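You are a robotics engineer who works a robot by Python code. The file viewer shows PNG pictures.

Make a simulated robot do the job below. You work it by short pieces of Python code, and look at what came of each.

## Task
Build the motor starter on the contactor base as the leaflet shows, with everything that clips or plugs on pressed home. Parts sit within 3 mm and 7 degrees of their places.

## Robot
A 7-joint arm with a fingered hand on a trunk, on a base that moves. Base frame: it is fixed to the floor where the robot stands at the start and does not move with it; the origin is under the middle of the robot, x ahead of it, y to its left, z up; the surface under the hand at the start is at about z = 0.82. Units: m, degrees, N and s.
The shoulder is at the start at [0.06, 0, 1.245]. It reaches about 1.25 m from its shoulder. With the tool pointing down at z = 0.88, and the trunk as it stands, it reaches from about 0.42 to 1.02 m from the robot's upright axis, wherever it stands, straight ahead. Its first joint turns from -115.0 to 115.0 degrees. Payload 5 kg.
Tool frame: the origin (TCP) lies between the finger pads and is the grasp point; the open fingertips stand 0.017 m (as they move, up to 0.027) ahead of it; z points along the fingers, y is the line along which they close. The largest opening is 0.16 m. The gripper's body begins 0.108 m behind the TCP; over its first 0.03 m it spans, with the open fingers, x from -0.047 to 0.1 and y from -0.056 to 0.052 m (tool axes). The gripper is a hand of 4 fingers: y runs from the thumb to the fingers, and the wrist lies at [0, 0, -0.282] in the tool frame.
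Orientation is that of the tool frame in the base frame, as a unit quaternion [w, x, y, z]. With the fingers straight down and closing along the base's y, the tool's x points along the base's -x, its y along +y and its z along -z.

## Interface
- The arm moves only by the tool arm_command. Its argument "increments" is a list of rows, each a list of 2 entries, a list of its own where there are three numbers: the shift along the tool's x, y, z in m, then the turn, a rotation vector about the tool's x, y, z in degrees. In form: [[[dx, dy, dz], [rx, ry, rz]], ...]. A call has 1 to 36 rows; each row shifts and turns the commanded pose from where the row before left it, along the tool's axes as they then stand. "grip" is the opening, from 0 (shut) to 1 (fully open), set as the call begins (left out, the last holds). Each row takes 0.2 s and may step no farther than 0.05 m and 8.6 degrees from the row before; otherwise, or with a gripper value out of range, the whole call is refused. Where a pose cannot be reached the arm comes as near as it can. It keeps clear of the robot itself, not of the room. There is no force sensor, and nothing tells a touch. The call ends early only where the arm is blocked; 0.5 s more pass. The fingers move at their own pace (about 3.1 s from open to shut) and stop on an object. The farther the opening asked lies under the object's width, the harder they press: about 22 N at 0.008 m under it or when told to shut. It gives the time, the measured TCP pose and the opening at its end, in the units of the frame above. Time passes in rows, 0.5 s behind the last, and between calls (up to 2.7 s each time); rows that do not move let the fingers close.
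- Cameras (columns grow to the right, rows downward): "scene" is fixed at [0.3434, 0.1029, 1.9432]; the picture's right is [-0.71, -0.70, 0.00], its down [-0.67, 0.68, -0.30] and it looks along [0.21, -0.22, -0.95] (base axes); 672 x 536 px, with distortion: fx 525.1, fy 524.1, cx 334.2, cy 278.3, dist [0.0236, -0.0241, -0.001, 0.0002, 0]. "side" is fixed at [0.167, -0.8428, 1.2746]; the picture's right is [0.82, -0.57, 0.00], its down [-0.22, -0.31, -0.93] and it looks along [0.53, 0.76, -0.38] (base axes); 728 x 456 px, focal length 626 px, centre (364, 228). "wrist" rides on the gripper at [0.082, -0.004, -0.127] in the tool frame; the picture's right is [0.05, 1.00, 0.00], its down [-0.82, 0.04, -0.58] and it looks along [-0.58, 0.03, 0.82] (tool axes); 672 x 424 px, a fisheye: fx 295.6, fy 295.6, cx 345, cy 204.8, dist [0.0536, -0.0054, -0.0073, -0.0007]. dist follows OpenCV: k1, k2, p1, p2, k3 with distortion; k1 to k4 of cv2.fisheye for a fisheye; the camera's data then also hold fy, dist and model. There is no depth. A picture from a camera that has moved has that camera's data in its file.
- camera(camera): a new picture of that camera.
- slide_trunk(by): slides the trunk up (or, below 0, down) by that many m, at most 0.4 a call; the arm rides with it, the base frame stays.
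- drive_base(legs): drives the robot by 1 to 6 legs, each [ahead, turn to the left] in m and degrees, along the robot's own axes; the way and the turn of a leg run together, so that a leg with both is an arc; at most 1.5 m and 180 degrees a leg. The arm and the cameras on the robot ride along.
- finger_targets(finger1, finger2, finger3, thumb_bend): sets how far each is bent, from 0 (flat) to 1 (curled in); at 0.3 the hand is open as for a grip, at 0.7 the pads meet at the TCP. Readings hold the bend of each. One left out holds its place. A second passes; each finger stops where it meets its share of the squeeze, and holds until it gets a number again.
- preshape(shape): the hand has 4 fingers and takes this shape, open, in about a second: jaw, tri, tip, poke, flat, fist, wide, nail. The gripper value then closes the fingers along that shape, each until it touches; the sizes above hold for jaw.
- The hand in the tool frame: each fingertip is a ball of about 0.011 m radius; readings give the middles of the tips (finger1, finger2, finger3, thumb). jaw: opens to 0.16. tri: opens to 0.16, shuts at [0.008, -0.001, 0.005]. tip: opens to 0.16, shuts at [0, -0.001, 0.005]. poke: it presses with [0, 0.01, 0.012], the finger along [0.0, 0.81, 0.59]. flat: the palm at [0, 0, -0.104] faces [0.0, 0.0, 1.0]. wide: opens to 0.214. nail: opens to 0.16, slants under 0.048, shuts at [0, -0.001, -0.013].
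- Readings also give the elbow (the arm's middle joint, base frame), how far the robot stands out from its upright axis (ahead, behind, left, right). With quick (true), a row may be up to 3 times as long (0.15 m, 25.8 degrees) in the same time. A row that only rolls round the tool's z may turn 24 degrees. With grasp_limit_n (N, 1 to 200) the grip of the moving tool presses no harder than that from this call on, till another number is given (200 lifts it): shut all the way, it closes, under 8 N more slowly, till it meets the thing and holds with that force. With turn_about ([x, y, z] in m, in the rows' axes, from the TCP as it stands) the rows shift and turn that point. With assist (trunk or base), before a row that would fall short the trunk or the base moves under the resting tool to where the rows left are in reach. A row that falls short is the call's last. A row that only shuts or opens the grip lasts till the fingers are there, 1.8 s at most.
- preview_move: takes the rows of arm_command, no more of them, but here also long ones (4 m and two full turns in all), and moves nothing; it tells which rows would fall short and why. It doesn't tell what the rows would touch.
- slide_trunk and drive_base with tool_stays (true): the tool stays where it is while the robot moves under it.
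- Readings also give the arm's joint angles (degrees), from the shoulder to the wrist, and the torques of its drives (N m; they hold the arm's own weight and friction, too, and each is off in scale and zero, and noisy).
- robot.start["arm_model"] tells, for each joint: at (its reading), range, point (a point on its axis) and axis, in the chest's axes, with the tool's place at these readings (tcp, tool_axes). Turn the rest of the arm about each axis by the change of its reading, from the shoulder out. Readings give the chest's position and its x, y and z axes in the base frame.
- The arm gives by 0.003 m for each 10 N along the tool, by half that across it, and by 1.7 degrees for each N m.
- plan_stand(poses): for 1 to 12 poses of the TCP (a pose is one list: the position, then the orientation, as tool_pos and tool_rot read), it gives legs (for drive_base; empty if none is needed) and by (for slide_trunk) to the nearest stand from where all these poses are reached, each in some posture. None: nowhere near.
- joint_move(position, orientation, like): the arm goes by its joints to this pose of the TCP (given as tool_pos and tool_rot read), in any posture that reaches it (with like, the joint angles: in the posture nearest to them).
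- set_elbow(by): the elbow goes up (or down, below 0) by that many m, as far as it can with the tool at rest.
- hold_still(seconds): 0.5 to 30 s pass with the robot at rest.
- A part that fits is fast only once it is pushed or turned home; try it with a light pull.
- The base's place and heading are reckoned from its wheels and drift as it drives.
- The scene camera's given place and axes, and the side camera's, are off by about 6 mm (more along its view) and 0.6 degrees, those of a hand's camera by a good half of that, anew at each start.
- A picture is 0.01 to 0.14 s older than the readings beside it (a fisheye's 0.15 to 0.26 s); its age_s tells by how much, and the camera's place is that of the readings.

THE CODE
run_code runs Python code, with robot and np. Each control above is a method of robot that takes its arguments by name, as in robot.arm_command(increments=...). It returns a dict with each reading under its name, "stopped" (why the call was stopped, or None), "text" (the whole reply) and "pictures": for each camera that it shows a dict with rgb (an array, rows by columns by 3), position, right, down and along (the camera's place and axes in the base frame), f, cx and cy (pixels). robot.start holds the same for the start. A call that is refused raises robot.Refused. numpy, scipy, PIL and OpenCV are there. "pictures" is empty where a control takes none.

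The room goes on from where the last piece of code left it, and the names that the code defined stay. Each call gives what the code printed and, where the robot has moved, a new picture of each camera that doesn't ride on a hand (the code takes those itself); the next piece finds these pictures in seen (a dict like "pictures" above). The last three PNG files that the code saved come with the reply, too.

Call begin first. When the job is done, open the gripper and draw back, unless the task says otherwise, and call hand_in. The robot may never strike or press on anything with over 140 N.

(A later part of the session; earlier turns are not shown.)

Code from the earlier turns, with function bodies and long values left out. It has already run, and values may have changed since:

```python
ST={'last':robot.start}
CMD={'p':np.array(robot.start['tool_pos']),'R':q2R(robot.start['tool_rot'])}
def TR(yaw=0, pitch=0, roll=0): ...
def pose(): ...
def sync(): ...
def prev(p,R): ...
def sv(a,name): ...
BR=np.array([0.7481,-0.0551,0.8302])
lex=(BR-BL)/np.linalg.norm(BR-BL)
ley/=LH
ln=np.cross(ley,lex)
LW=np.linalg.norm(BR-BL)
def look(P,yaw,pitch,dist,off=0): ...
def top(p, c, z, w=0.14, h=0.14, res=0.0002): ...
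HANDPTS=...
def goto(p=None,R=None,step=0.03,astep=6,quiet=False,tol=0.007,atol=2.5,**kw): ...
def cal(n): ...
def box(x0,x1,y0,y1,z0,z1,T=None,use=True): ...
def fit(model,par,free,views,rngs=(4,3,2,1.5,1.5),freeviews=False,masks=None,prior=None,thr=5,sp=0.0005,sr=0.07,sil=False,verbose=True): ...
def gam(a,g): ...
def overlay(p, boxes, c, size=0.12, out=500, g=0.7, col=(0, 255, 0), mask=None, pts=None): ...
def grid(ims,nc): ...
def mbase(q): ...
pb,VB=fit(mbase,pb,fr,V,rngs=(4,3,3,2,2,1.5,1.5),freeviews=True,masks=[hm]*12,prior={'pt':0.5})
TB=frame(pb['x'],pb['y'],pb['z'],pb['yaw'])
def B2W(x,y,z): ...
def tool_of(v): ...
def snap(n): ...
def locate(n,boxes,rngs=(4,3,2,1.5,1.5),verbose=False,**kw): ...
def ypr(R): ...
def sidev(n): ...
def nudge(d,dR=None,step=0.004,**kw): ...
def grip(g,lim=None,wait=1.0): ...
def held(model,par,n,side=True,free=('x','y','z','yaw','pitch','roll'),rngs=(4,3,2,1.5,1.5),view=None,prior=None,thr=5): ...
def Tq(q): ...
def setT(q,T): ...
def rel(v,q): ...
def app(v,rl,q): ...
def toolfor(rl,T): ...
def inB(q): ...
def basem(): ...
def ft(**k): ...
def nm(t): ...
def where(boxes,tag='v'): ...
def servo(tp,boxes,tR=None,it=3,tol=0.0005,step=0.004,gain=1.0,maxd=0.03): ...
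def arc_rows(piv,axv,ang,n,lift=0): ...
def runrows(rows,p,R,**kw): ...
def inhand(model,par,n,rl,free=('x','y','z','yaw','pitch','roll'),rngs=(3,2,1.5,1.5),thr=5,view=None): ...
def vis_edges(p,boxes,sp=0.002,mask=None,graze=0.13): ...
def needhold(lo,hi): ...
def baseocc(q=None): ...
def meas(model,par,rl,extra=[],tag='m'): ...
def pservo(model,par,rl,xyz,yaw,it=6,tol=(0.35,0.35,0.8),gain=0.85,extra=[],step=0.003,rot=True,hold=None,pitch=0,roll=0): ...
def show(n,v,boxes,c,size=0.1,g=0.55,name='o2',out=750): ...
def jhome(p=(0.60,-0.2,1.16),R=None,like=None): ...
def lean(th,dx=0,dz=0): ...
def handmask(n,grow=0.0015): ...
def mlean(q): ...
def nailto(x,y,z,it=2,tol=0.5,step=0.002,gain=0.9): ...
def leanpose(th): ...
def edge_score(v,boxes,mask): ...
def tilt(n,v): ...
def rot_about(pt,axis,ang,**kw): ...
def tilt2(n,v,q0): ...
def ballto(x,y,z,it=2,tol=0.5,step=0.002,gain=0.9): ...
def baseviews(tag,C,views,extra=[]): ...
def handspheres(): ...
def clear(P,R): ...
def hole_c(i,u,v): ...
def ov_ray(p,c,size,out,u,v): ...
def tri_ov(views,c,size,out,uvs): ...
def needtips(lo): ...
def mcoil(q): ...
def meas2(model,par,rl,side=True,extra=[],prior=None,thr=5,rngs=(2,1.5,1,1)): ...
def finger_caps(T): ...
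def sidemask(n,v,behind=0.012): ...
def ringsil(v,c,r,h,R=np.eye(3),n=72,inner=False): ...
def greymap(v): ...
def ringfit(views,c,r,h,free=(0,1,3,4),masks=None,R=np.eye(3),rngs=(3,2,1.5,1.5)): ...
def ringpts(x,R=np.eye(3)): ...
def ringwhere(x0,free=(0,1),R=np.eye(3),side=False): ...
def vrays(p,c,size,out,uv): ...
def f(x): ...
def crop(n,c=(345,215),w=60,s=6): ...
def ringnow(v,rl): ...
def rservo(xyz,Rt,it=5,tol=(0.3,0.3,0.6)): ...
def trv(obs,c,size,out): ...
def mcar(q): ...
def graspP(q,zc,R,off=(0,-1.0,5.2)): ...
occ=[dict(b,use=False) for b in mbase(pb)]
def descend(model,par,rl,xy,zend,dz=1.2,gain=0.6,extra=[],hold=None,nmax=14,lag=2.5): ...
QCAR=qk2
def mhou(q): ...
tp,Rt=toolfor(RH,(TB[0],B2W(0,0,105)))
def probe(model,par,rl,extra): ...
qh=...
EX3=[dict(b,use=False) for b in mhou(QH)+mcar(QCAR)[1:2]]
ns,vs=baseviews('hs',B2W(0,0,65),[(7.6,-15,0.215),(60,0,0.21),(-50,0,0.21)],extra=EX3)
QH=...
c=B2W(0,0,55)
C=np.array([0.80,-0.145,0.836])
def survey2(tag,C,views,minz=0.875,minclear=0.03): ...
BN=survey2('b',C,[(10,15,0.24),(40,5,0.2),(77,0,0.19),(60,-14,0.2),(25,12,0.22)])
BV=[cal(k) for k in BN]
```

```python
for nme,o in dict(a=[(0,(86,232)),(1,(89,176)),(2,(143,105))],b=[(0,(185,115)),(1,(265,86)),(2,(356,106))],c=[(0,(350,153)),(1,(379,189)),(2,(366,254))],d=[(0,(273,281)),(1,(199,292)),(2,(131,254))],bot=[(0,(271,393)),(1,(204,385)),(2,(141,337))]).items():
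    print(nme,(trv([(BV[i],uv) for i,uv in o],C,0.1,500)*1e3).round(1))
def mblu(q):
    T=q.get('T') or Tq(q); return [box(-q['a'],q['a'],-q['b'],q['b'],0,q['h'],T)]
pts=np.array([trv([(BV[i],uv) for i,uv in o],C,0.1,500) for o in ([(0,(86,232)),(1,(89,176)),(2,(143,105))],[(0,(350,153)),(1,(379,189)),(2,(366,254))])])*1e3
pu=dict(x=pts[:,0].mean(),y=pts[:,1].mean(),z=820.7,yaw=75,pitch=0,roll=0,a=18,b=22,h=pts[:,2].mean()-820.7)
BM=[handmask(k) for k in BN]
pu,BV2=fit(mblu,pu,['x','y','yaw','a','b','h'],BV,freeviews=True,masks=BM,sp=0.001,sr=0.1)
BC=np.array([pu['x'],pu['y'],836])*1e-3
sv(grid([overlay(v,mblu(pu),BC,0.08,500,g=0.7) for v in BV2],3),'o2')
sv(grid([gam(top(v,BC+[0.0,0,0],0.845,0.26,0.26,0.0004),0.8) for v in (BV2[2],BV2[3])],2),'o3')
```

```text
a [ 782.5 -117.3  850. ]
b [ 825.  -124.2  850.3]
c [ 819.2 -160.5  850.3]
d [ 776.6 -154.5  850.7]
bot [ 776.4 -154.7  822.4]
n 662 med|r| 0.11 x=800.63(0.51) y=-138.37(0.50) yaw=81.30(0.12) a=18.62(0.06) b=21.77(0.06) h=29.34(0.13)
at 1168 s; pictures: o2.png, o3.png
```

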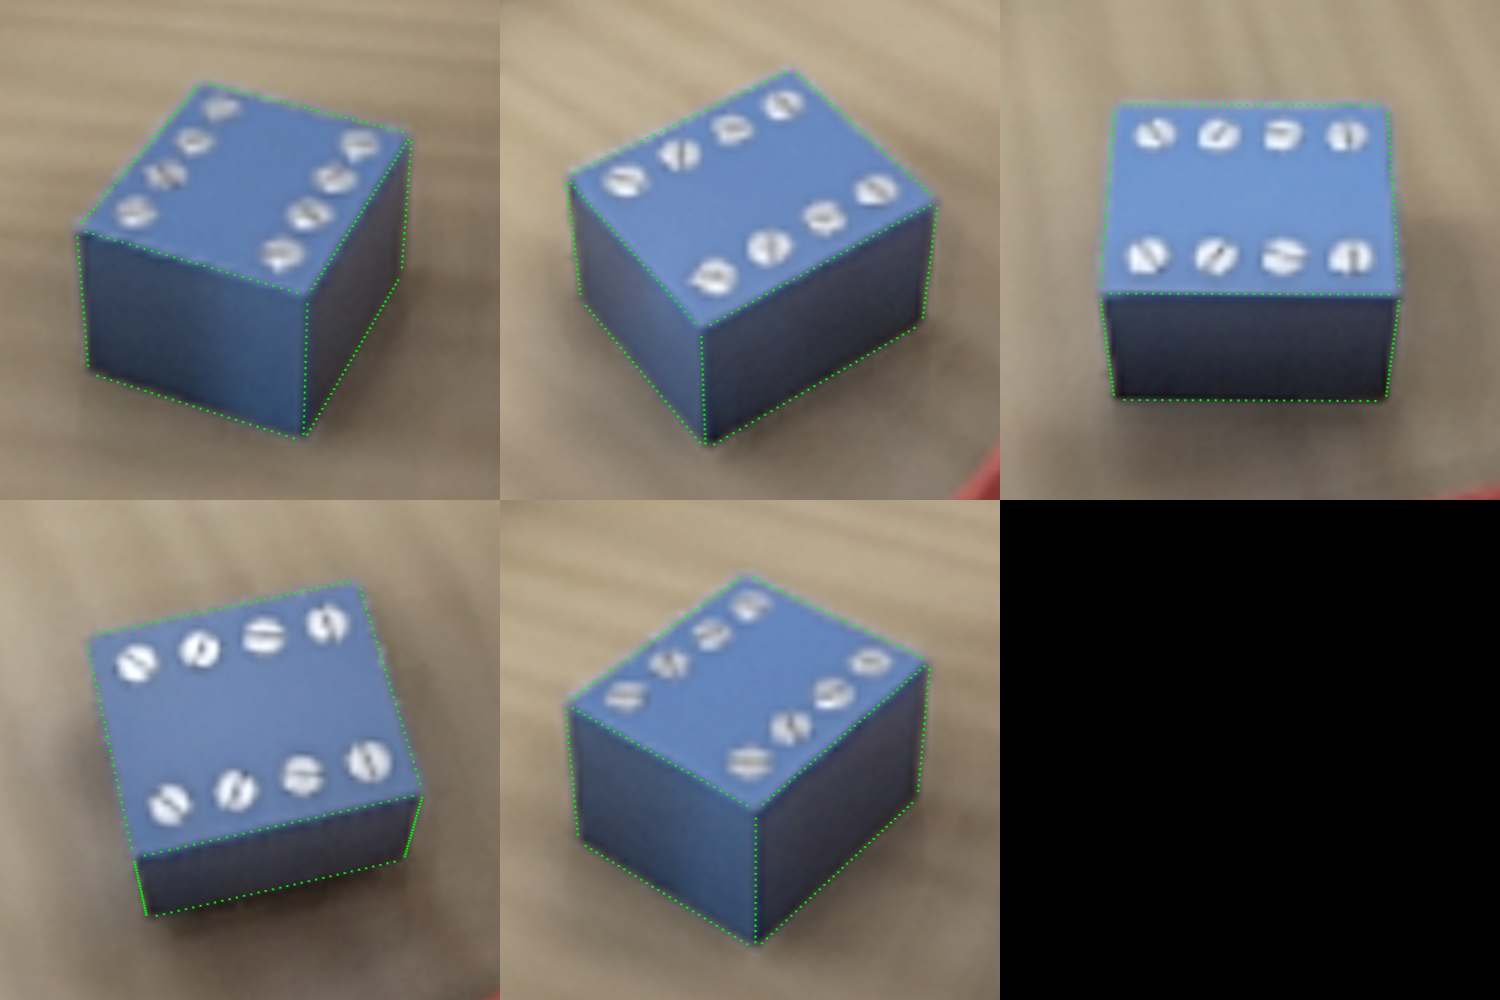

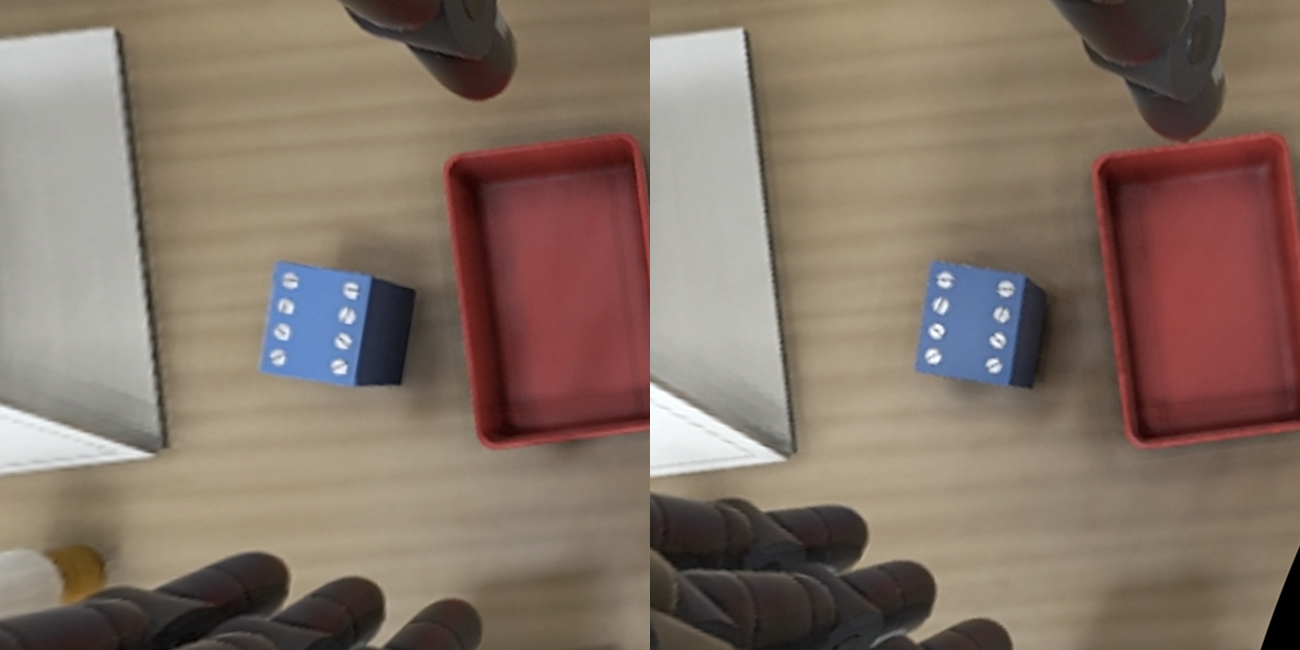

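```python
goto([0.76,-0.19,0.95],TR(60,0),quiet=True)
r=robot.preshape(shape='tip'); ST['last']=r; grip(0.36,wait=0.5)
Ru=TR(pu['yaw'],0,2.0); tp=graspP(pu,20,Ru); print(tp,[clear(tp+[0,0,z],Ru) for z in (0,0.03,0.06,0.1)])
print(ST['last']['joint angles'],[j['range'] for j in robot.start['arm_model']['joints']] if 'joints' in robot.start['arm_model'] else robot.start['arm_model'])
print(prev(tp,Ru))
```

```text
grip 0.36 w 0.0583 tips [[-0.0004, 0.039, 0.0064], [0.0001, -0.0426, 0.0035]]
[ 0.7998 -0.1382  0.8459] [(np.float64(0.018), np.float64(0.105)), (np.float64(0.029), np.float64(0.105)), (np.float64(0.04), np.float64(0.105)), (np.float64(0.047), np.float64(0.105))]
[39.6, 42.6, 36.0, 91.0, -28.2, 55.8, -144.8] {'at': [39.61, 27.24, 23.47, 108.64, -14.36, 46.98, -98.59], 'range': [[-112.0, 112.0], [-18.0, 155.0], [-147.0, 147.0], [2.0, 147.0], [-164.0, 164.0], [-115.0, 115.0], [-172.0, 172.0]], 'point': [[0.0599, 0.0, -0.0999], [0.0599, 0.0, 0.0001], [0.1127, -0.0437, 0.1332], [0.2741, -0.1548, 0.4258], [0.4073, -0.1857, 0.3558], [0.634, -0.2197, 0.1422], [0.634, -0.2197, 0.0722]], 'axis': [[0.0001, 0.0, -1.0], [0.6375, 0.7705, 0.0], [0.3526, -0.2918, 0.8891], [0.3119, 0.9325, 0.1823], [0.7233, -0.1086, -0.6819], [0.1493, 0.9888, 0.0009], [0.0005, 0.0008, -1.0]], 'slides': [False, False, False, False, False, False, False], 'tcp': [0.6341, -0.2195, -0.1396], 'tool_axes': [[-1.0, 0.0, -0.0005], [0.0, 1.0, 0.0008], [0.0005, 0.0008, -1.0]]}
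every row is in reach
fingertips at the last pose, as now bent (base frame): [[0.672, -0.152, 0.864], [0.761, -0.134, 0.84], [0.683, -0.092, 0.863], [0.841, -0.147, 0.839]]
None
at 1174 s; pictures: scene, side
```

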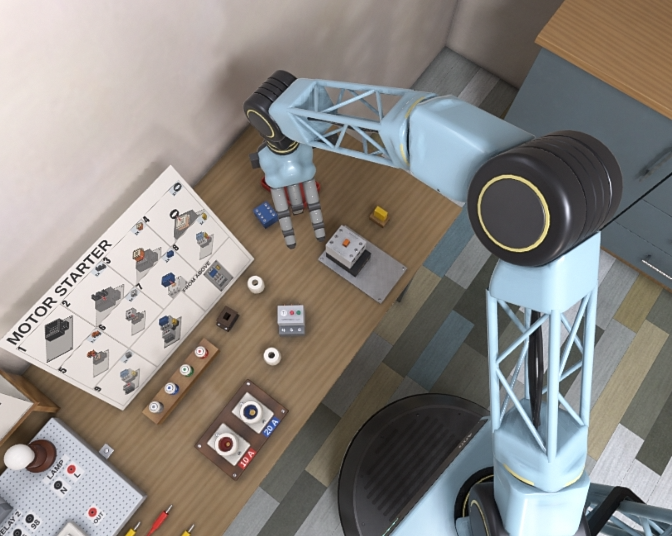

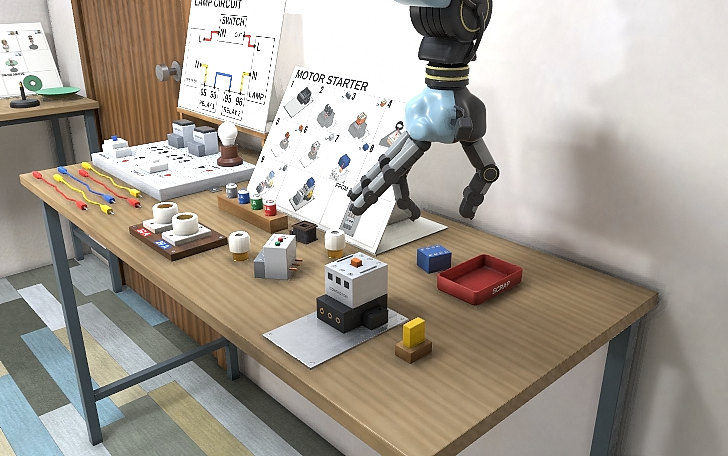

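```python
Ru=TR(pu['yaw'],6,2.0); tp=graspP(pu,20,Ru); print(tp,[clear(tp+[0,0,z],Ru) for z in (0,0.03,0.06,0.1)])
goto([0.79,-0.17,0.94],Ru,quiet=True); goto(tp+[0,0,0.045],Ru); print(ST['last']['joint angles'])
n,v,P,R=servo(tp+[0,0,0.03],mblu(pu),Ru,it=2,tol=0.0008)
T=Tq(pu); tips=np.array(ST['last']['fingertips']); print(((tips@R.T+P-T[1])@T[0]*1000).round(1),ST['last']['joint angles'])
show(n,v,mblu(pu),BC,0.14,g=0.8)
```

```text
[ 0.7997 -0.1388  0.8459] [(np.float64(0.034), np.float64(0.106)), (np.float64(0.044), np.float64(0.106)), (np.float64(0.052), np.float64(0.106)), (np.float64(0.059), np.float64(0.106))]
 t 1176.4 pos [ 0.7985 -0.1418  0.8898] err mm [-1.2 -3.  -1.1] rot err [ 0.02 -0.09  0.15] w 0.0583 stop None
[38.5, 52.3, 41.1, 85.4, -30.7, 56.8, -162.8]
 at [ 0.7981 -0.1417  0.8897] ypr [81.36  6.11  1.88] d [  1.59   2.91 -13.82] vs reading [-0.7 -0.7  0.1]
 at [ 0.8019 -0.1383  0.8761] ypr [81.34  6.17  2.04] d [-2.18 -0.47 -0.16] vs reading [ 0.1 -0.6 -0. ]
 at [ 0.7998 -0.1392  0.8752] ypr [81.39  6.02  1.95] d [-0.04  0.36  0.67] vs reading [ 0.2 -0.3  0.4]
[[-33.1 124.6  71.4]
 [ -0.   39.9  49.5]
 [ 26.8 123.   76.1]
 [ -0.4 -41.7  49.6]] [38.0, 53.3, 40.5, 85.5, -31.3, 55.7, -162.4]
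at 1180 s; pictures: scene, side, o2.png
```

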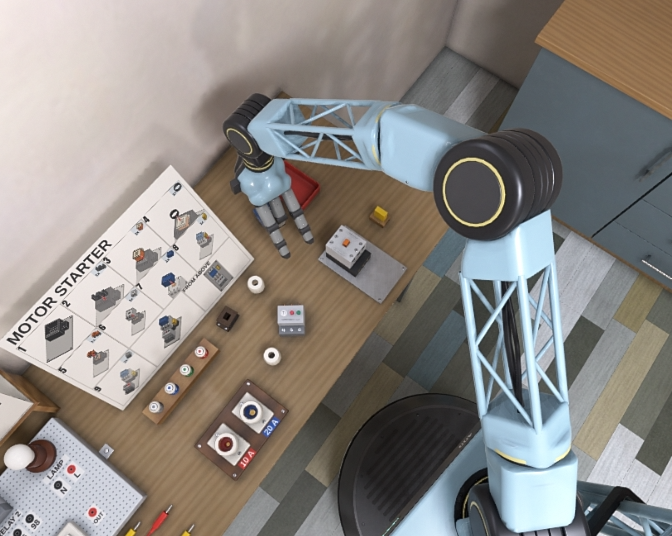

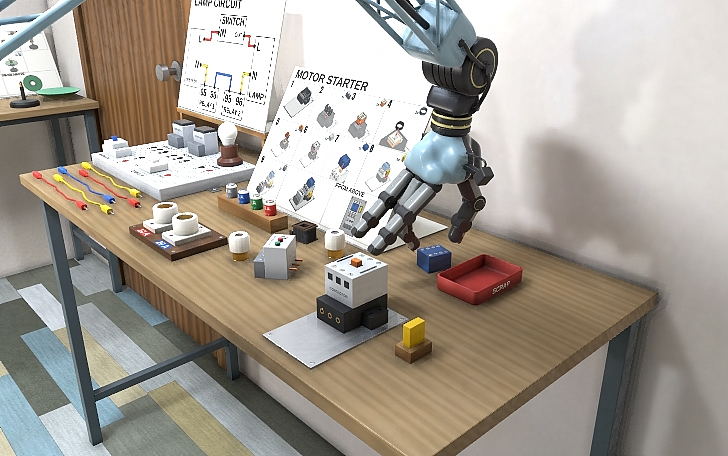

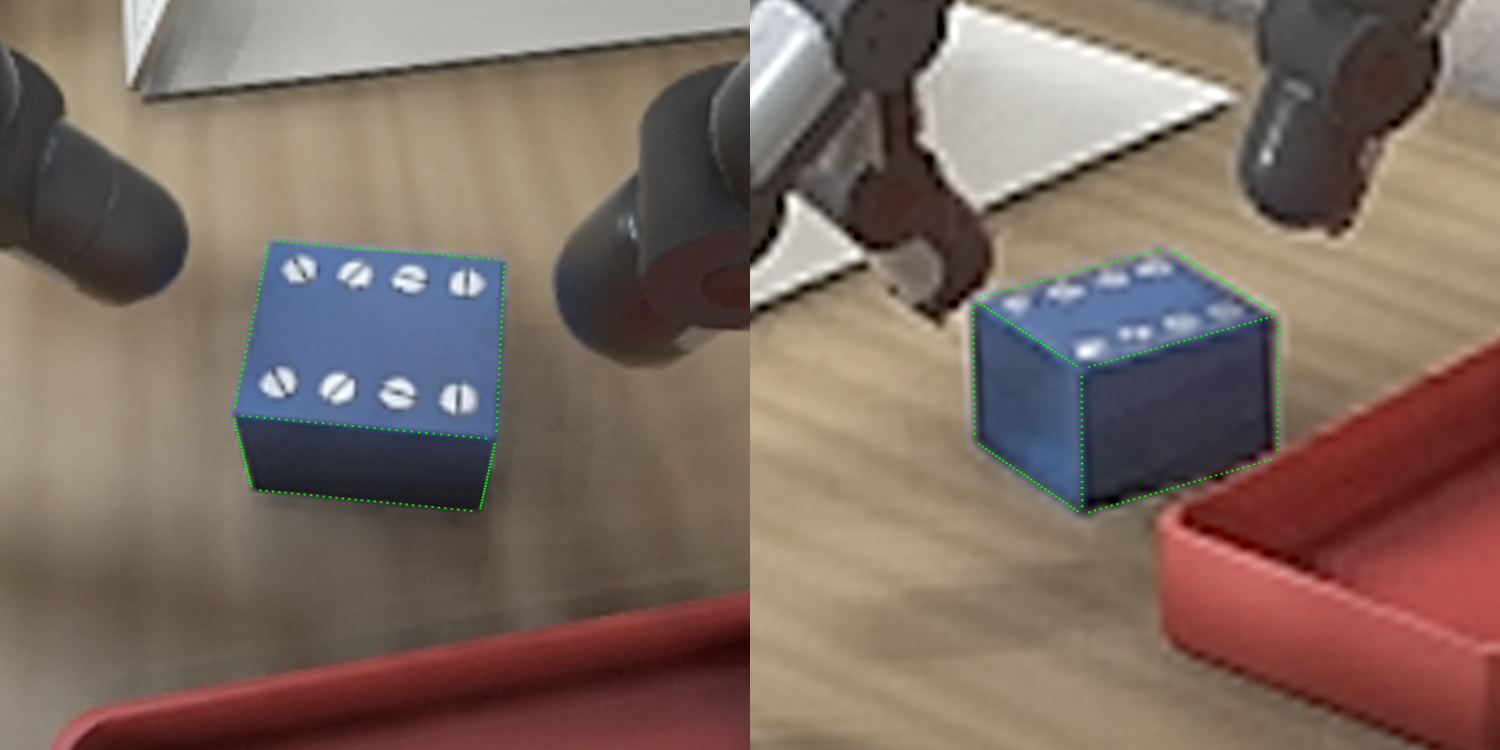

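```python
tp=graspP(pu,21.5,Ru)
nudge([0,0,-0.022],step=0.005,quiet=True)
n,v,P,R=servo(tp,mblu(pu),None,it=3,tol=0.0008)
tips=np.array(ST['last']['fingertips']); print(((tips@R.T+P-T[1])@T[0]*1000).round(1))
assert abs(P-tp).max()<0.002
r=grip(0.23,wait=2.5); print(r['fingertips'])
nudge([0,0,0.004],step=0.002,quiet=True)
n=nm('u'); v=snap(n); RU=rel(v,dict(pu,z=pu['z']+4)); qu,RU=inhand(mblu,pu,n,RU)
for w in (6,4,4):
    ST['last']=robot.hold_still(seconds=w); n=nm('u'); v=snap(n); print(ST['last']['fingertips']); qu,RU=inhand(mblu,pu,n,RU)
show(n,v,mblu(qu),BC,0.12,g=0.8)
```

```text
at [ 0.8005 -0.1398  0.8534] ypr [81.38  6.04  1.97] d [-0.8   0.98 -5.97] vs reading [ 0.4 -0.8 -0.7]
 at [ 0.7983 -0.1384  0.847 ] ypr [81.4   6.08  1.94] d [ 1.41 -0.43  0.41] vs reading [ 0.4 -0.3  0.6]
 at [ 0.7999 -0.1385  0.8482] ypr [81.43  6.09  1.96] d [-0.17 -0.32 -0.77] vs reading [ 0.5 -0.7 -0.2]
[[-32.5 124.5  44.3]
 [  0.6  39.9  22.5]
 [ 27.4 123.   49.1]
 [  0.3 -41.8  22.5]]
grip 0.23 w 0.0406 tips [[0.0001, 0.0291, 0.0067], [0.0, -0.0328, 0.0041]]
[[0.0299, 0.0951, 0.0041], [0.0001, 0.0291, 0.0067], [-0.0303, 0.0939, 0.0045], [0.0, -0.0328, 0.0041]]
 t 1188.9 w 0.0404 in tool [ 3.02 -1.36 27.05] [ 0.14  6.33 -1.77] px [344.36 161.31] world z 825.06 tilt 0.2 0.08
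[[0.0299, 0.0951, 0.0041], [0.0001, 0.0291, 0.0067], [-0.0303, 0.0939, 0.0045], [0.0, -0.0328, 0.0041]]
 t 1195.4 w 0.0404 in tool [ 3.05 -1.39 27.01] [ 0.11  6.35 -1.83] px [344.32 161.29] world z 825.04 tilt 0.22 0.02
[[0.0299, 0.0951, 0.0041], [0.0001, 0.0291, 0.0067], [-0.0303, 0.0939, 0.0045], [0.0, -0.0328, 0.0041]]
 t 1200.0 w 0.0404 in tool [ 3.02 -1.37 27.03] [ 0.15  6.31 -1.78] px [344.34 161.32] world z 825.03 tilt 0.18 0.06
[[0.0299, 0.0951, 0.0041], [0.0001, 0.0291, 0.0067], [-0.0303, 0.0939, 0.0045], [0.0, -0.0328, 0.0041]]
 t 1204.5 w 0.0404 in tool [ 3.   -1.36 27.08] [ 0.16  6.32 -1.78] px [344.35 161.31] world z 824.98 tilt 0.19 0.06
at 1204 s; pictures: scene, side, o2.png
```

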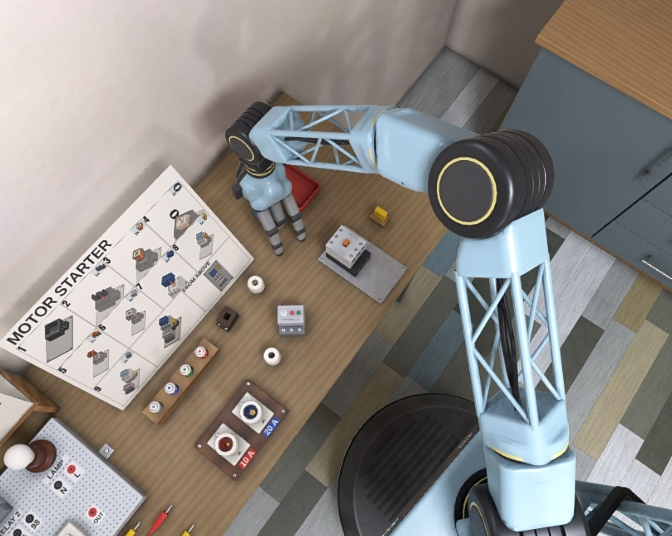

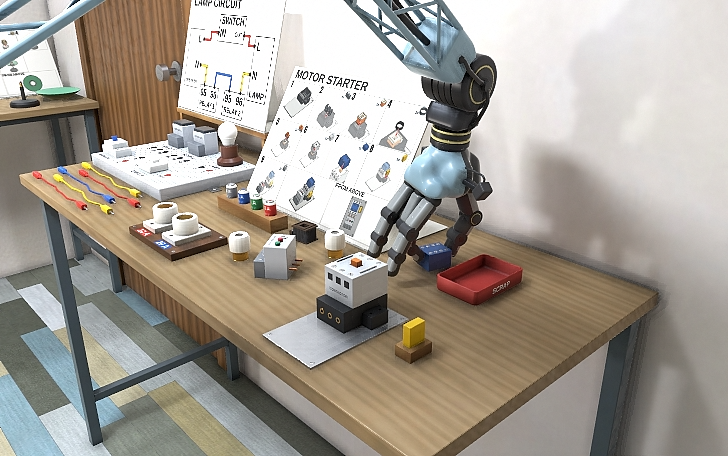

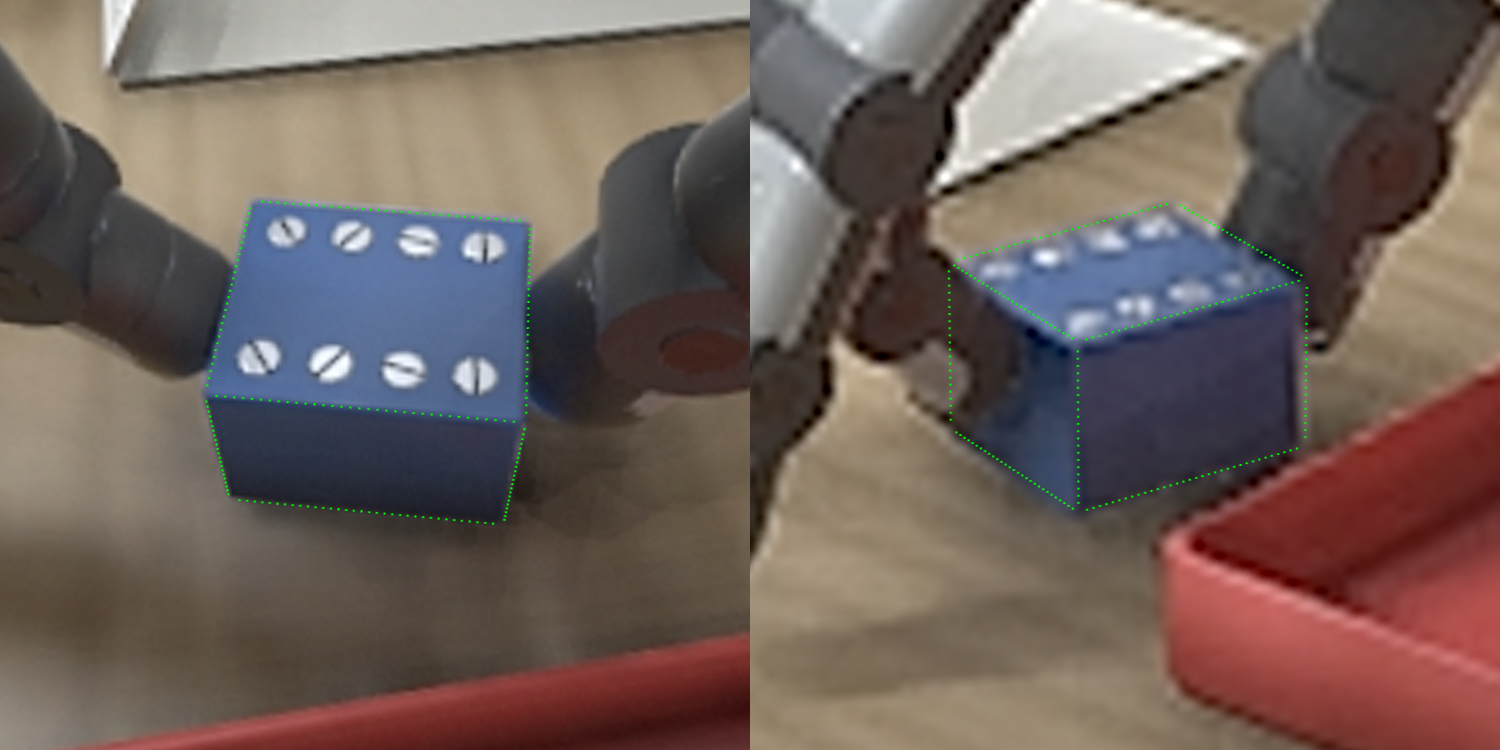

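```python
goto([CMD['p'][0],CMD['p'][1],0.90],step=0.008,quiet=True); needhold(0.038,0.043)
goto([0.76,-0.21,0.955],step=0.01,quiet=True); needhold(0.038,0.043)
n=nm('u'); v=snap(n); qu,RU=inhand(mblu,pu,n,RU)
for a in np.linspace(0,1,5): print(clear(np.array([0.76,-0.21,0.955])*(1-a)+a*np.array([0.70,-0.21,0.955]),TR(81-74*a,6,2)),end=' ')
goto([0.70,-0.21,0.955],TR(7.57,6,2),step=0.01,astep=3,quiet=True); needhold(0.038,0.043)
n=nm('u'); v=snap(n); qu,RU=inhand(mblu,pu,n,RU); assert RU[1][2]<0.029
tp,Rt=toolfor(RU,(TB[0],B2W(0,0,102))); goto(tp,Rt,step=0.01)
EX4=mhou(QH)[:1]+[dict(b,use=False) for b in mcar(QCAR)[1:2]]
n,v,qu,RU2=meas2(mblu,pu,RU,extra=EX4)
show(n,v,mblu(qu)+mbase(pb)+mhou(QH)+mcar(QCAR)[1:2],B2W(0,0,90),0.14,g=0.7)
```

```text
t 1209.2 w 0.0404 in tool [ 2.87 -1.31 27.4 ] [-0.25  6.83 -2.11] px [344.43 161.28] world z 924.91 tilt 0.81 -0.13
(np.float64(0.14), np.float64(0.158)) (np.float64(0.137), np.float64(0.178)) (np.float64(0.12), np.float64(0.196)) (np.float64(0.104), np.float64(0.216)) (np.float64(0.092), np.float64(0.23))  t 1214.9 w 0.0404 in tool [ 2.52 -1.39 27.47] [-0.19  5.1  -2.18] px [344.25 161.74] world z 924.08 tilt -1.03 0.07
 t 1217.4 pos [ 0.6041 -0.2039  0.9507] err mm [-0.1 -6.3 -3.4] rot err [0.22 0.14 0.39] w 0.0404 stop None
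OFF t 1217.4 pos [ 0.6041 -0.2039  0.9507] err mm [-0.1 -6.3 -3.4] rot err [0.22 0.14 0.39] w 0.0404 stop None
t: 1217.4
tool_pos: [0.6041, -0.2039, 0.9507]
tool_rot: [0.042, -0.07, 0.996, 0.024]
gripper_width: 0.0404
shape: tip
bend: [0.27, 0.61, 0.27, 0.6]
fingertips: [[0.0299, 0.0951, 0.0041], [0.0001, 0.0291, 0.0067], [-0.0303, 0.0939, 0.0045], [0.0, -0.0328, 0.0041]]
joint angles: [49.7, 26.4, 32.8, 116.9, -15.6, 38.1, -106.0]
joint torques: [0.69, -39.23, 7.94, -10.08, 0.26, 0.14, 0.0]
elbow: [0.242, -0.1806, 1.5447]
joints allow a turn about the tool's z of: [350.0, -110.0]
trunk travel left (down, up): [-0.469, 0.521]
robot x, y, heading: [0.0023, -0.002, -0.2]
stands out: [0.646, 0.31, 0.35, 0.35]
chest position: [0.0012, 0.0004, 1.1144]
chest axes: [[1.0, 0.0, -0.0003], [0.0, 1.0, 0.0001], [0.0003, -0.0001, 1.0]]
Traceback (most recent call last):
  File "code131", line 7, in <module>
    tp,Rt=toolfor(RU,(TB[0],B2W(0,0,102))); goto(tp,Rt,step=0.01)
                                            ~~~~^^^^^^^^^^^^^^^^^
  File "code8", line 19, in goto
    rep(r,'OFF'); print(r['text']); raise RuntimeError('off')
                                    ^^^^^^^^^^^^^^^^^^^^^^^^^
RuntimeError: off
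at 1217 s; pictures: scene, side
```

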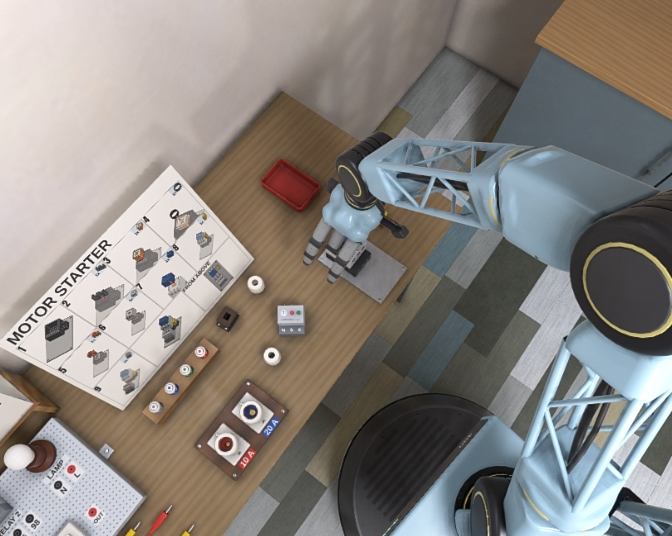

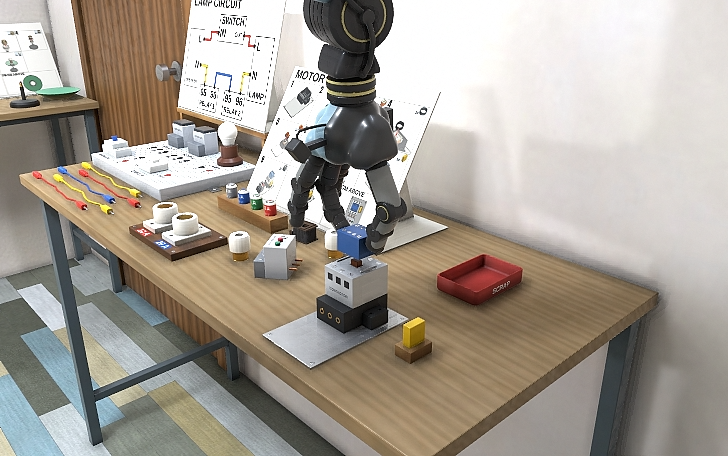

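```python
ST['last']=robot.hold_still(seconds=1.5); print(pose()[0],CMD['p'],ST['last']['joint angles'])
EX4=mhou(QH)[:1]+[dict(b,use=False) for b in mcar(QCAR)[1:2]]
n,v,qu,RU2=meas2(mblu,pu,RU,extra=EX4)
show(n,v,mblu(qu)+mbase(pb)+mhou(QH)+mcar(QCAR)[1:2],B2W(0,0,90),0.14,g=0.7)
```

```text
[ 0.6037 -0.2038  0.9508] [ 0.6042 -0.1976  0.9541] [49.7, 26.4, 32.9, 116.9, -15.6, 38.1, -106.0]
 part in base frame [-1.32 -5.15 99.21] [0.42 0.12 0.2 ] w 0.0404
   fit [-1.47 -5.25 99.4 ] [ 0.47  0.36 -0.12] in tool [ 2.66 -1.48 27.26] [-0.16  5.34 -2.51]
at 1219 s; pictures: scene, side, o2.png
```

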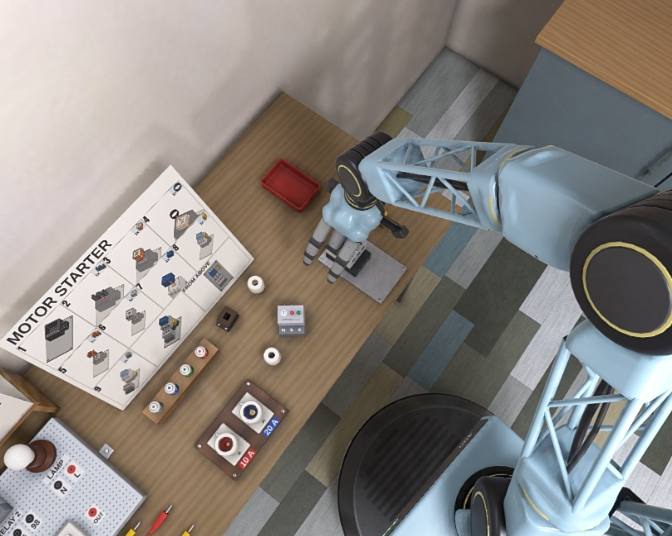

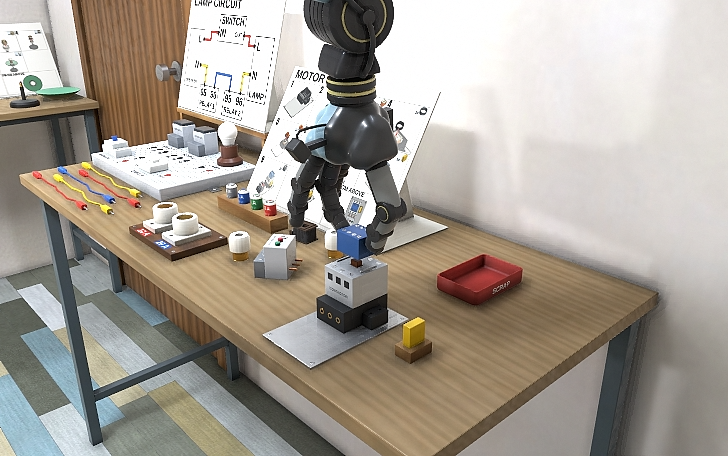

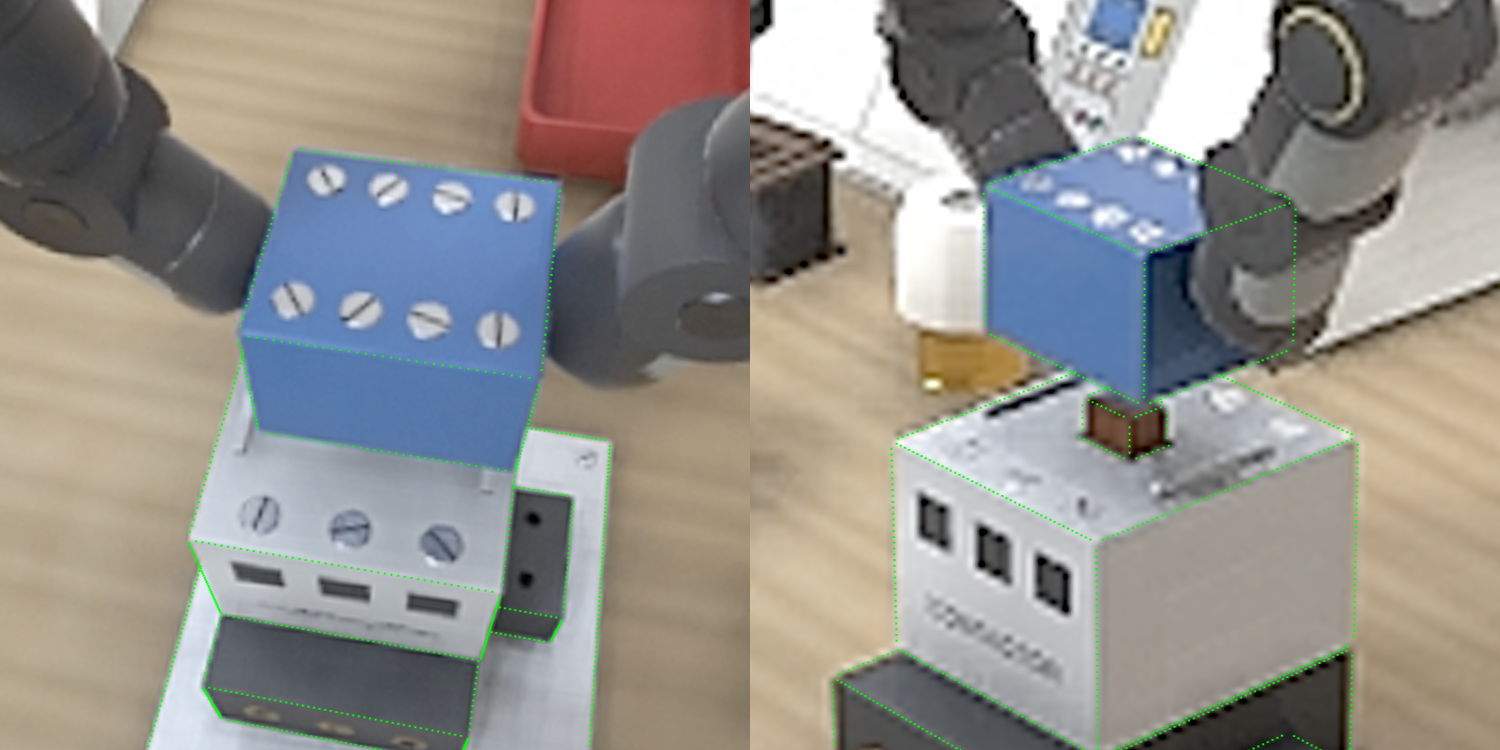

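```python
RU=RU2
CMD_tol=0.012
_goto=goto
def nudge(d,dR=None,step=0.004,tol=0.012,**kw):
    return goto(CMD['p']+np.array(d),CMD['R'] if dR is None else dR@CMD['R'],step=step,tol=tol,**kw)
n,v,q=pservo(mblu,pu,RU,(0,0,94),0.2,it=3,tol=(0.8,0.8,2),extra=EX4,hold=(0.038,0.043),rot=False)
n,v,q=descend(mblu,pu,RU,(0,0),86.5,dz=2,gain=0.5,extra=EX4,hold=(0.038,0.043),lag=3.5)
n,v,qu,RU2=meas2(mblu,pu,RU,extra=EX4); print(pose()[0],CMD['p'])
```

```text
part in base frame [-1.47 -5.24 99.37] [ 0.48  0.35 -0.12] w 0.0404
 part in base frame [-0.04  0.74 94.93] [ 0.46  0.35 -0.12] w 0.0404
 part in base frame [-0.06  0.79 95.02] [ 0.46  0.36 -0.12] w 0.0404
 part in base frame [-0.14  0.3  93.03] [ 0.45  0.36 -0.1 ] w 0.0404
 part in base frame [-0.28  0.09 90.29] [ 0.48  0.39 -0.12] w 0.0404
 part in base frame [-0.47  0.07 88.23] [ 0.45  0.3  -0.12] w 0.0404
 part in base frame [ 0.75  0.47 86.88] [ 0.45  0.36 -0.08] w 0.0404
 part in base frame [ 0.68  0.48 86.92] [ 0.45  0.37 -0.08] w 0.0404
   fit [ 0.69  0.36 86.77] [ 0.08  0.34 -0.26] in tool [ 2.66 -1.61 27.41] [-0.52  5.29 -2.72]
[ 0.6055 -0.1976  0.9393] [ 0.6056 -0.1927  0.9408]
at 1227 s; pictures: scene, side
```

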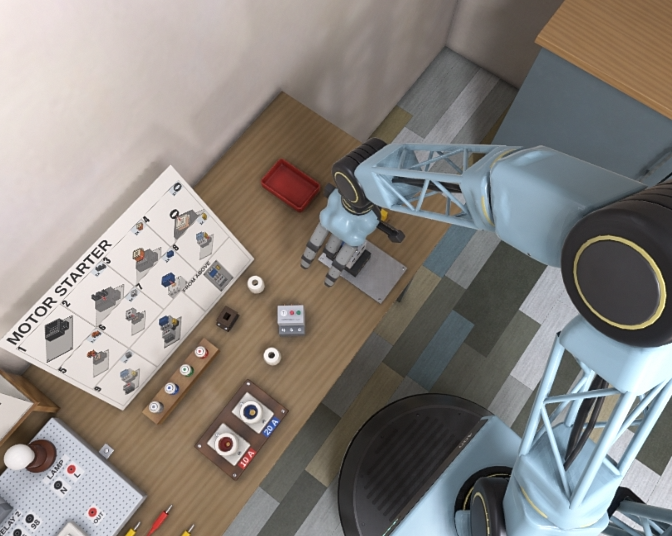

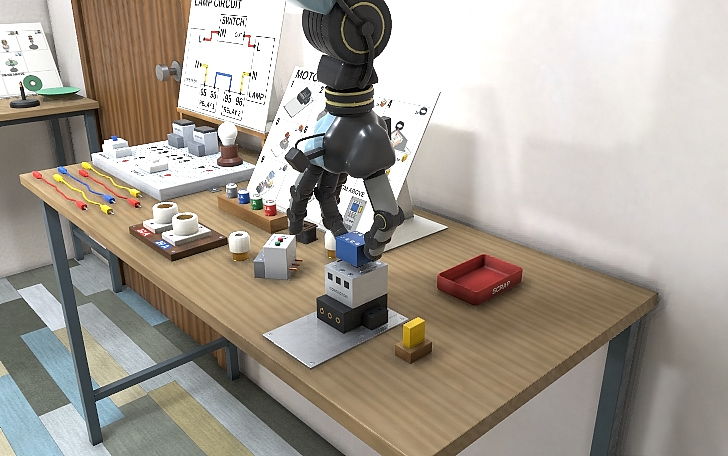

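```python
sync()
n,v,q=descend(mblu,pu,RU,(0,0),80.5,dz=1.2,gain=0.5,extra=EX4,hold=(0.038,0.043),lag=2.5)
n,v,qu,RU2=probe(mblu,pu,RU,EX4)
show(n,v,mblu(qu)+mbase(pb)+mhou(dict(QH,ribs=True)),B2W(0,0,85),0.10,g=0.9)
```

```text
 part in base frame [ 0.67  0.47 86.9 ] [ 0.45  0.37 -0.07] w 0.0404
 part in base frame [ 0.04  1.38 84.55] [ 0.48  0.31 -0.11] w 0.0404
 part in base frame [ 0.86  0.49 84.43] [ 0.45  0.4  -0.13] w 0.0404
 part in base frame [-0.42  0.47 82.8 ] [ 0.46  0.37 -0.15] w 0.0404
 part in base frame [-0.29  0.39 81.61] [ 0.5   0.32 -0.1 ] w 0.0404
 part in base frame [ 0.47 -0.53 80.26] [ 0.45  0.36 -0.13] w 0.0404
 part in base frame [ 0.39 -0.5  80.3 ] [ 0.46  0.36 -0.12] w 0.0404
   fit [ 0.45 -0.41 80.06] [0.44 0.32 0.3 ] in tool [ 2.61 -1.41 27.51] [-0.18  5.29 -2.09]
     cmd-meas [ 0.5 -1.4  0.4] tips [[0.1, 29.1, 6.7], [0.0, -32.8, 4.1]]
at 1234 s; pictures: scene, side, o2.png
```

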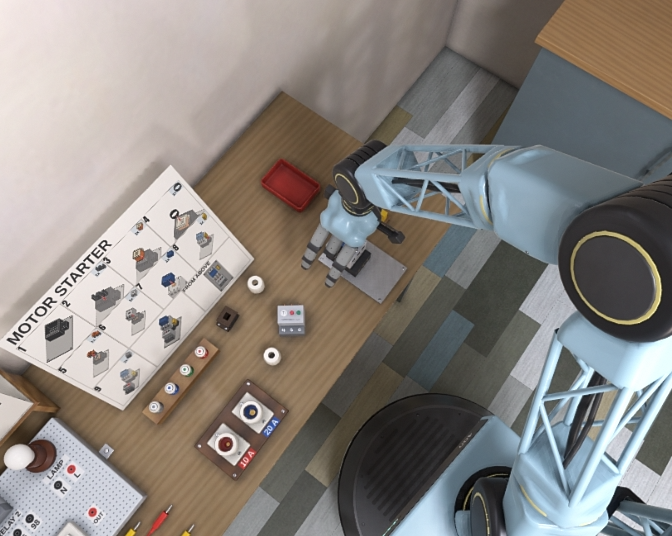

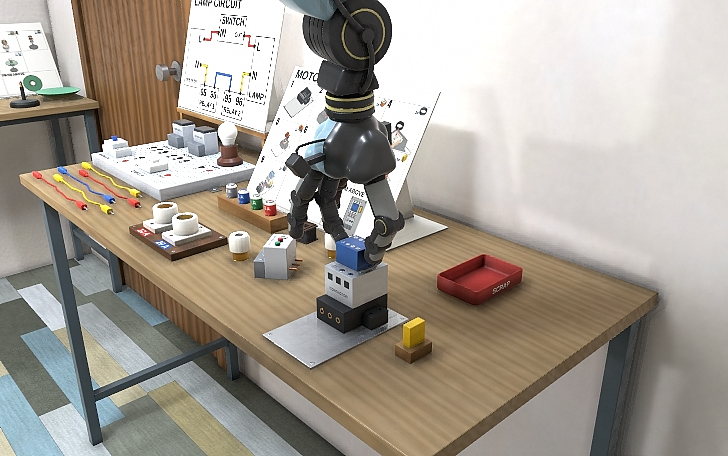

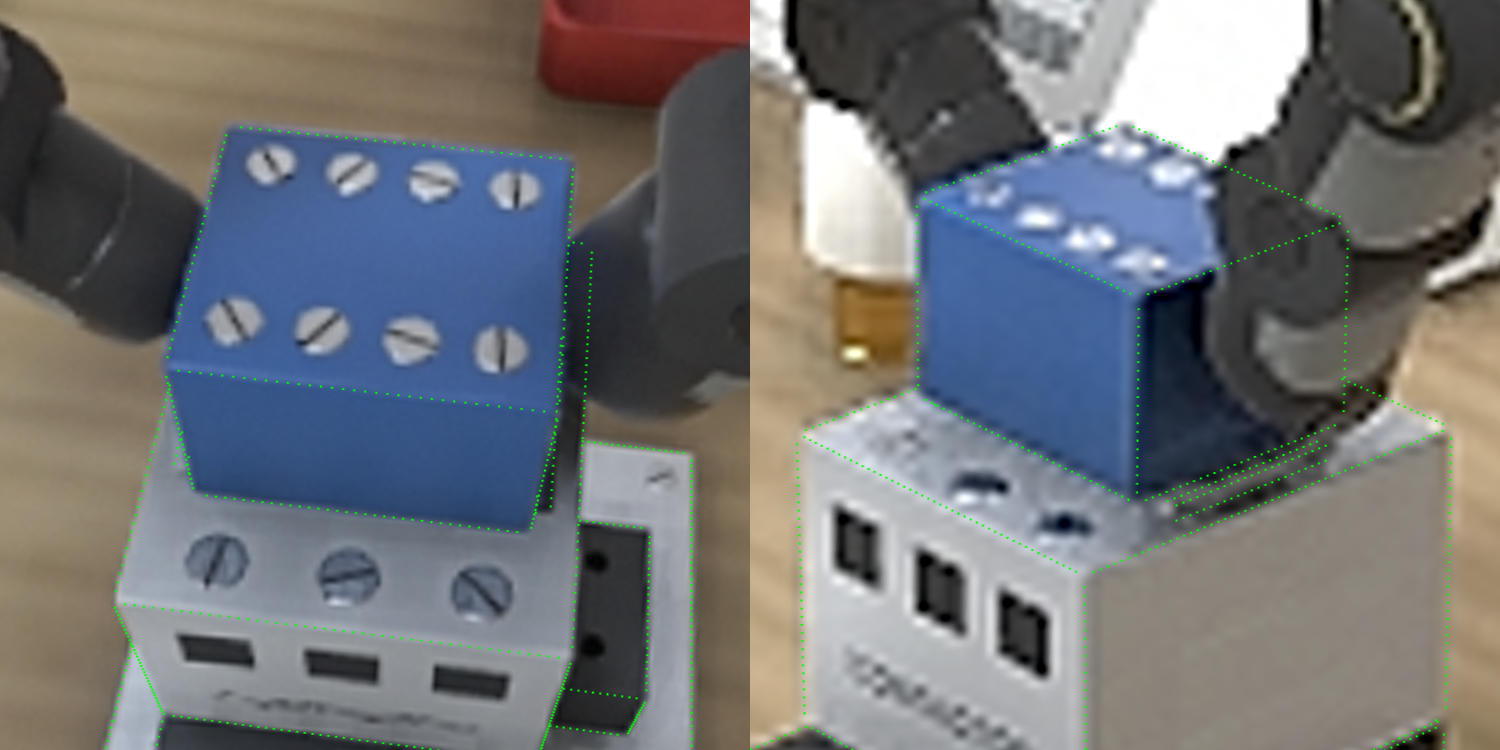

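```python
n,v,q=descend(mblu,pu,RU,(0,0),76.3,dz=1.0,gain=0.5,extra=EX4,hold=(0.037,0.043),lag=2.5)
r2=RU
n,v,qu,r2=probe(mblu,pu,r2,EX4)
for i in range(3):
    nudge([0,0,-0.0015],step=0.001,quiet=True); n,v,qu,r2=probe(mblu,pu,r2,EX4)
show(n,v,mblu(qu)+mbase(pb)+mhou(dict(QH,ribs=True)),B2W(0,0,85),0.10,g=0.9)
```

```text
part in base frame [ 0.38 -0.5  80.31] [ 0.46  0.36 -0.12] w 0.0404
 part in base frame [-0.89 -0.26 79.8 ] [ 0.45  0.35 -0.11] w 0.0404
 part in base frame [-0.68 -0.28 78.39] [ 0.47  0.37 -0.11] w 0.0404
 part in base frame [-0.61 -0.35 77.67] [ 0.48  0.37 -0.13] w 0.0404
 part in base frame [-0.15 -0.08 77.45] [ 0.44  0.39 -0.19] w 0.0404
 part in base frame [-0.16 -0.15 77.21] [ 0.46  0.36 -0.2 ] w 0.0404
 part in base frame [ 0.02 -0.4  76.97] [ 0.45  0.44 -0.19] w 0.0404
lagging
 part in base frame [ 0.11 -0.48 76.79] [ 0.42  0.45 -0.21] w 0.0414
   fit [ 0.16 -0.16 77.68] [ 0.18 -0.6  -0.23] in tool [ 2.53 -1.12 26.4 ] [-0.35  4.27 -2.54]
     cmd-meas [ 1.9 -0.6 -0.9] tips [[0.3, 29.2, 4.7], [-0.2, -31.5, 4.4]]
 part in base frame [ 0.08 -0.32 77.43] [ 0.21 -0.7  -0.26] w 0.041
   fit [ 0.07 -0.22 77.73] [ 0.32 -0.59 -0.32] in tool [ 2.51 -1.02 26.1 ] [-0.25  4.38 -2.58]
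     cmd-meas [ 2.  -0.4 -2.1] tips [[0.3, 29.2, 4.7], [-0.2, -31.5, 4.4]]
 part in base frame [ 0.13  0.12 77.24] [ 0.3  -0.66 -0.5 ] w 0.0414
   fit [ 0.13 -0.07 77.63] [ 0.37 -0.55 -0.31] in tool [ 2.48 -1.19 25.7 ] [-0.18  4.49 -2.39]
     cmd-meas [ 1.7 -0.9 -3.9] tips [[0.3, 29.2, 4.7], [-0.2, -31.5, 4.4]]
 part in base frame [ 0.14 -0.13 76.96] [ 0.37 -0.56 -0.25] w 0.043
   fit [ 0.26 -0.15 77.59] [ 0.44 -0.68 -0.43] in tool [ 2.31 -1.19 25.09] [-0.1   4.37 -2.56]
     cmd-meas [ 1.3  0.4 -4.3] tips [[-0.1, 29.1, 4.4], [0.0, -31.9, 3.1]]
at 1245 s; pictures: scene, side, o2.png
```

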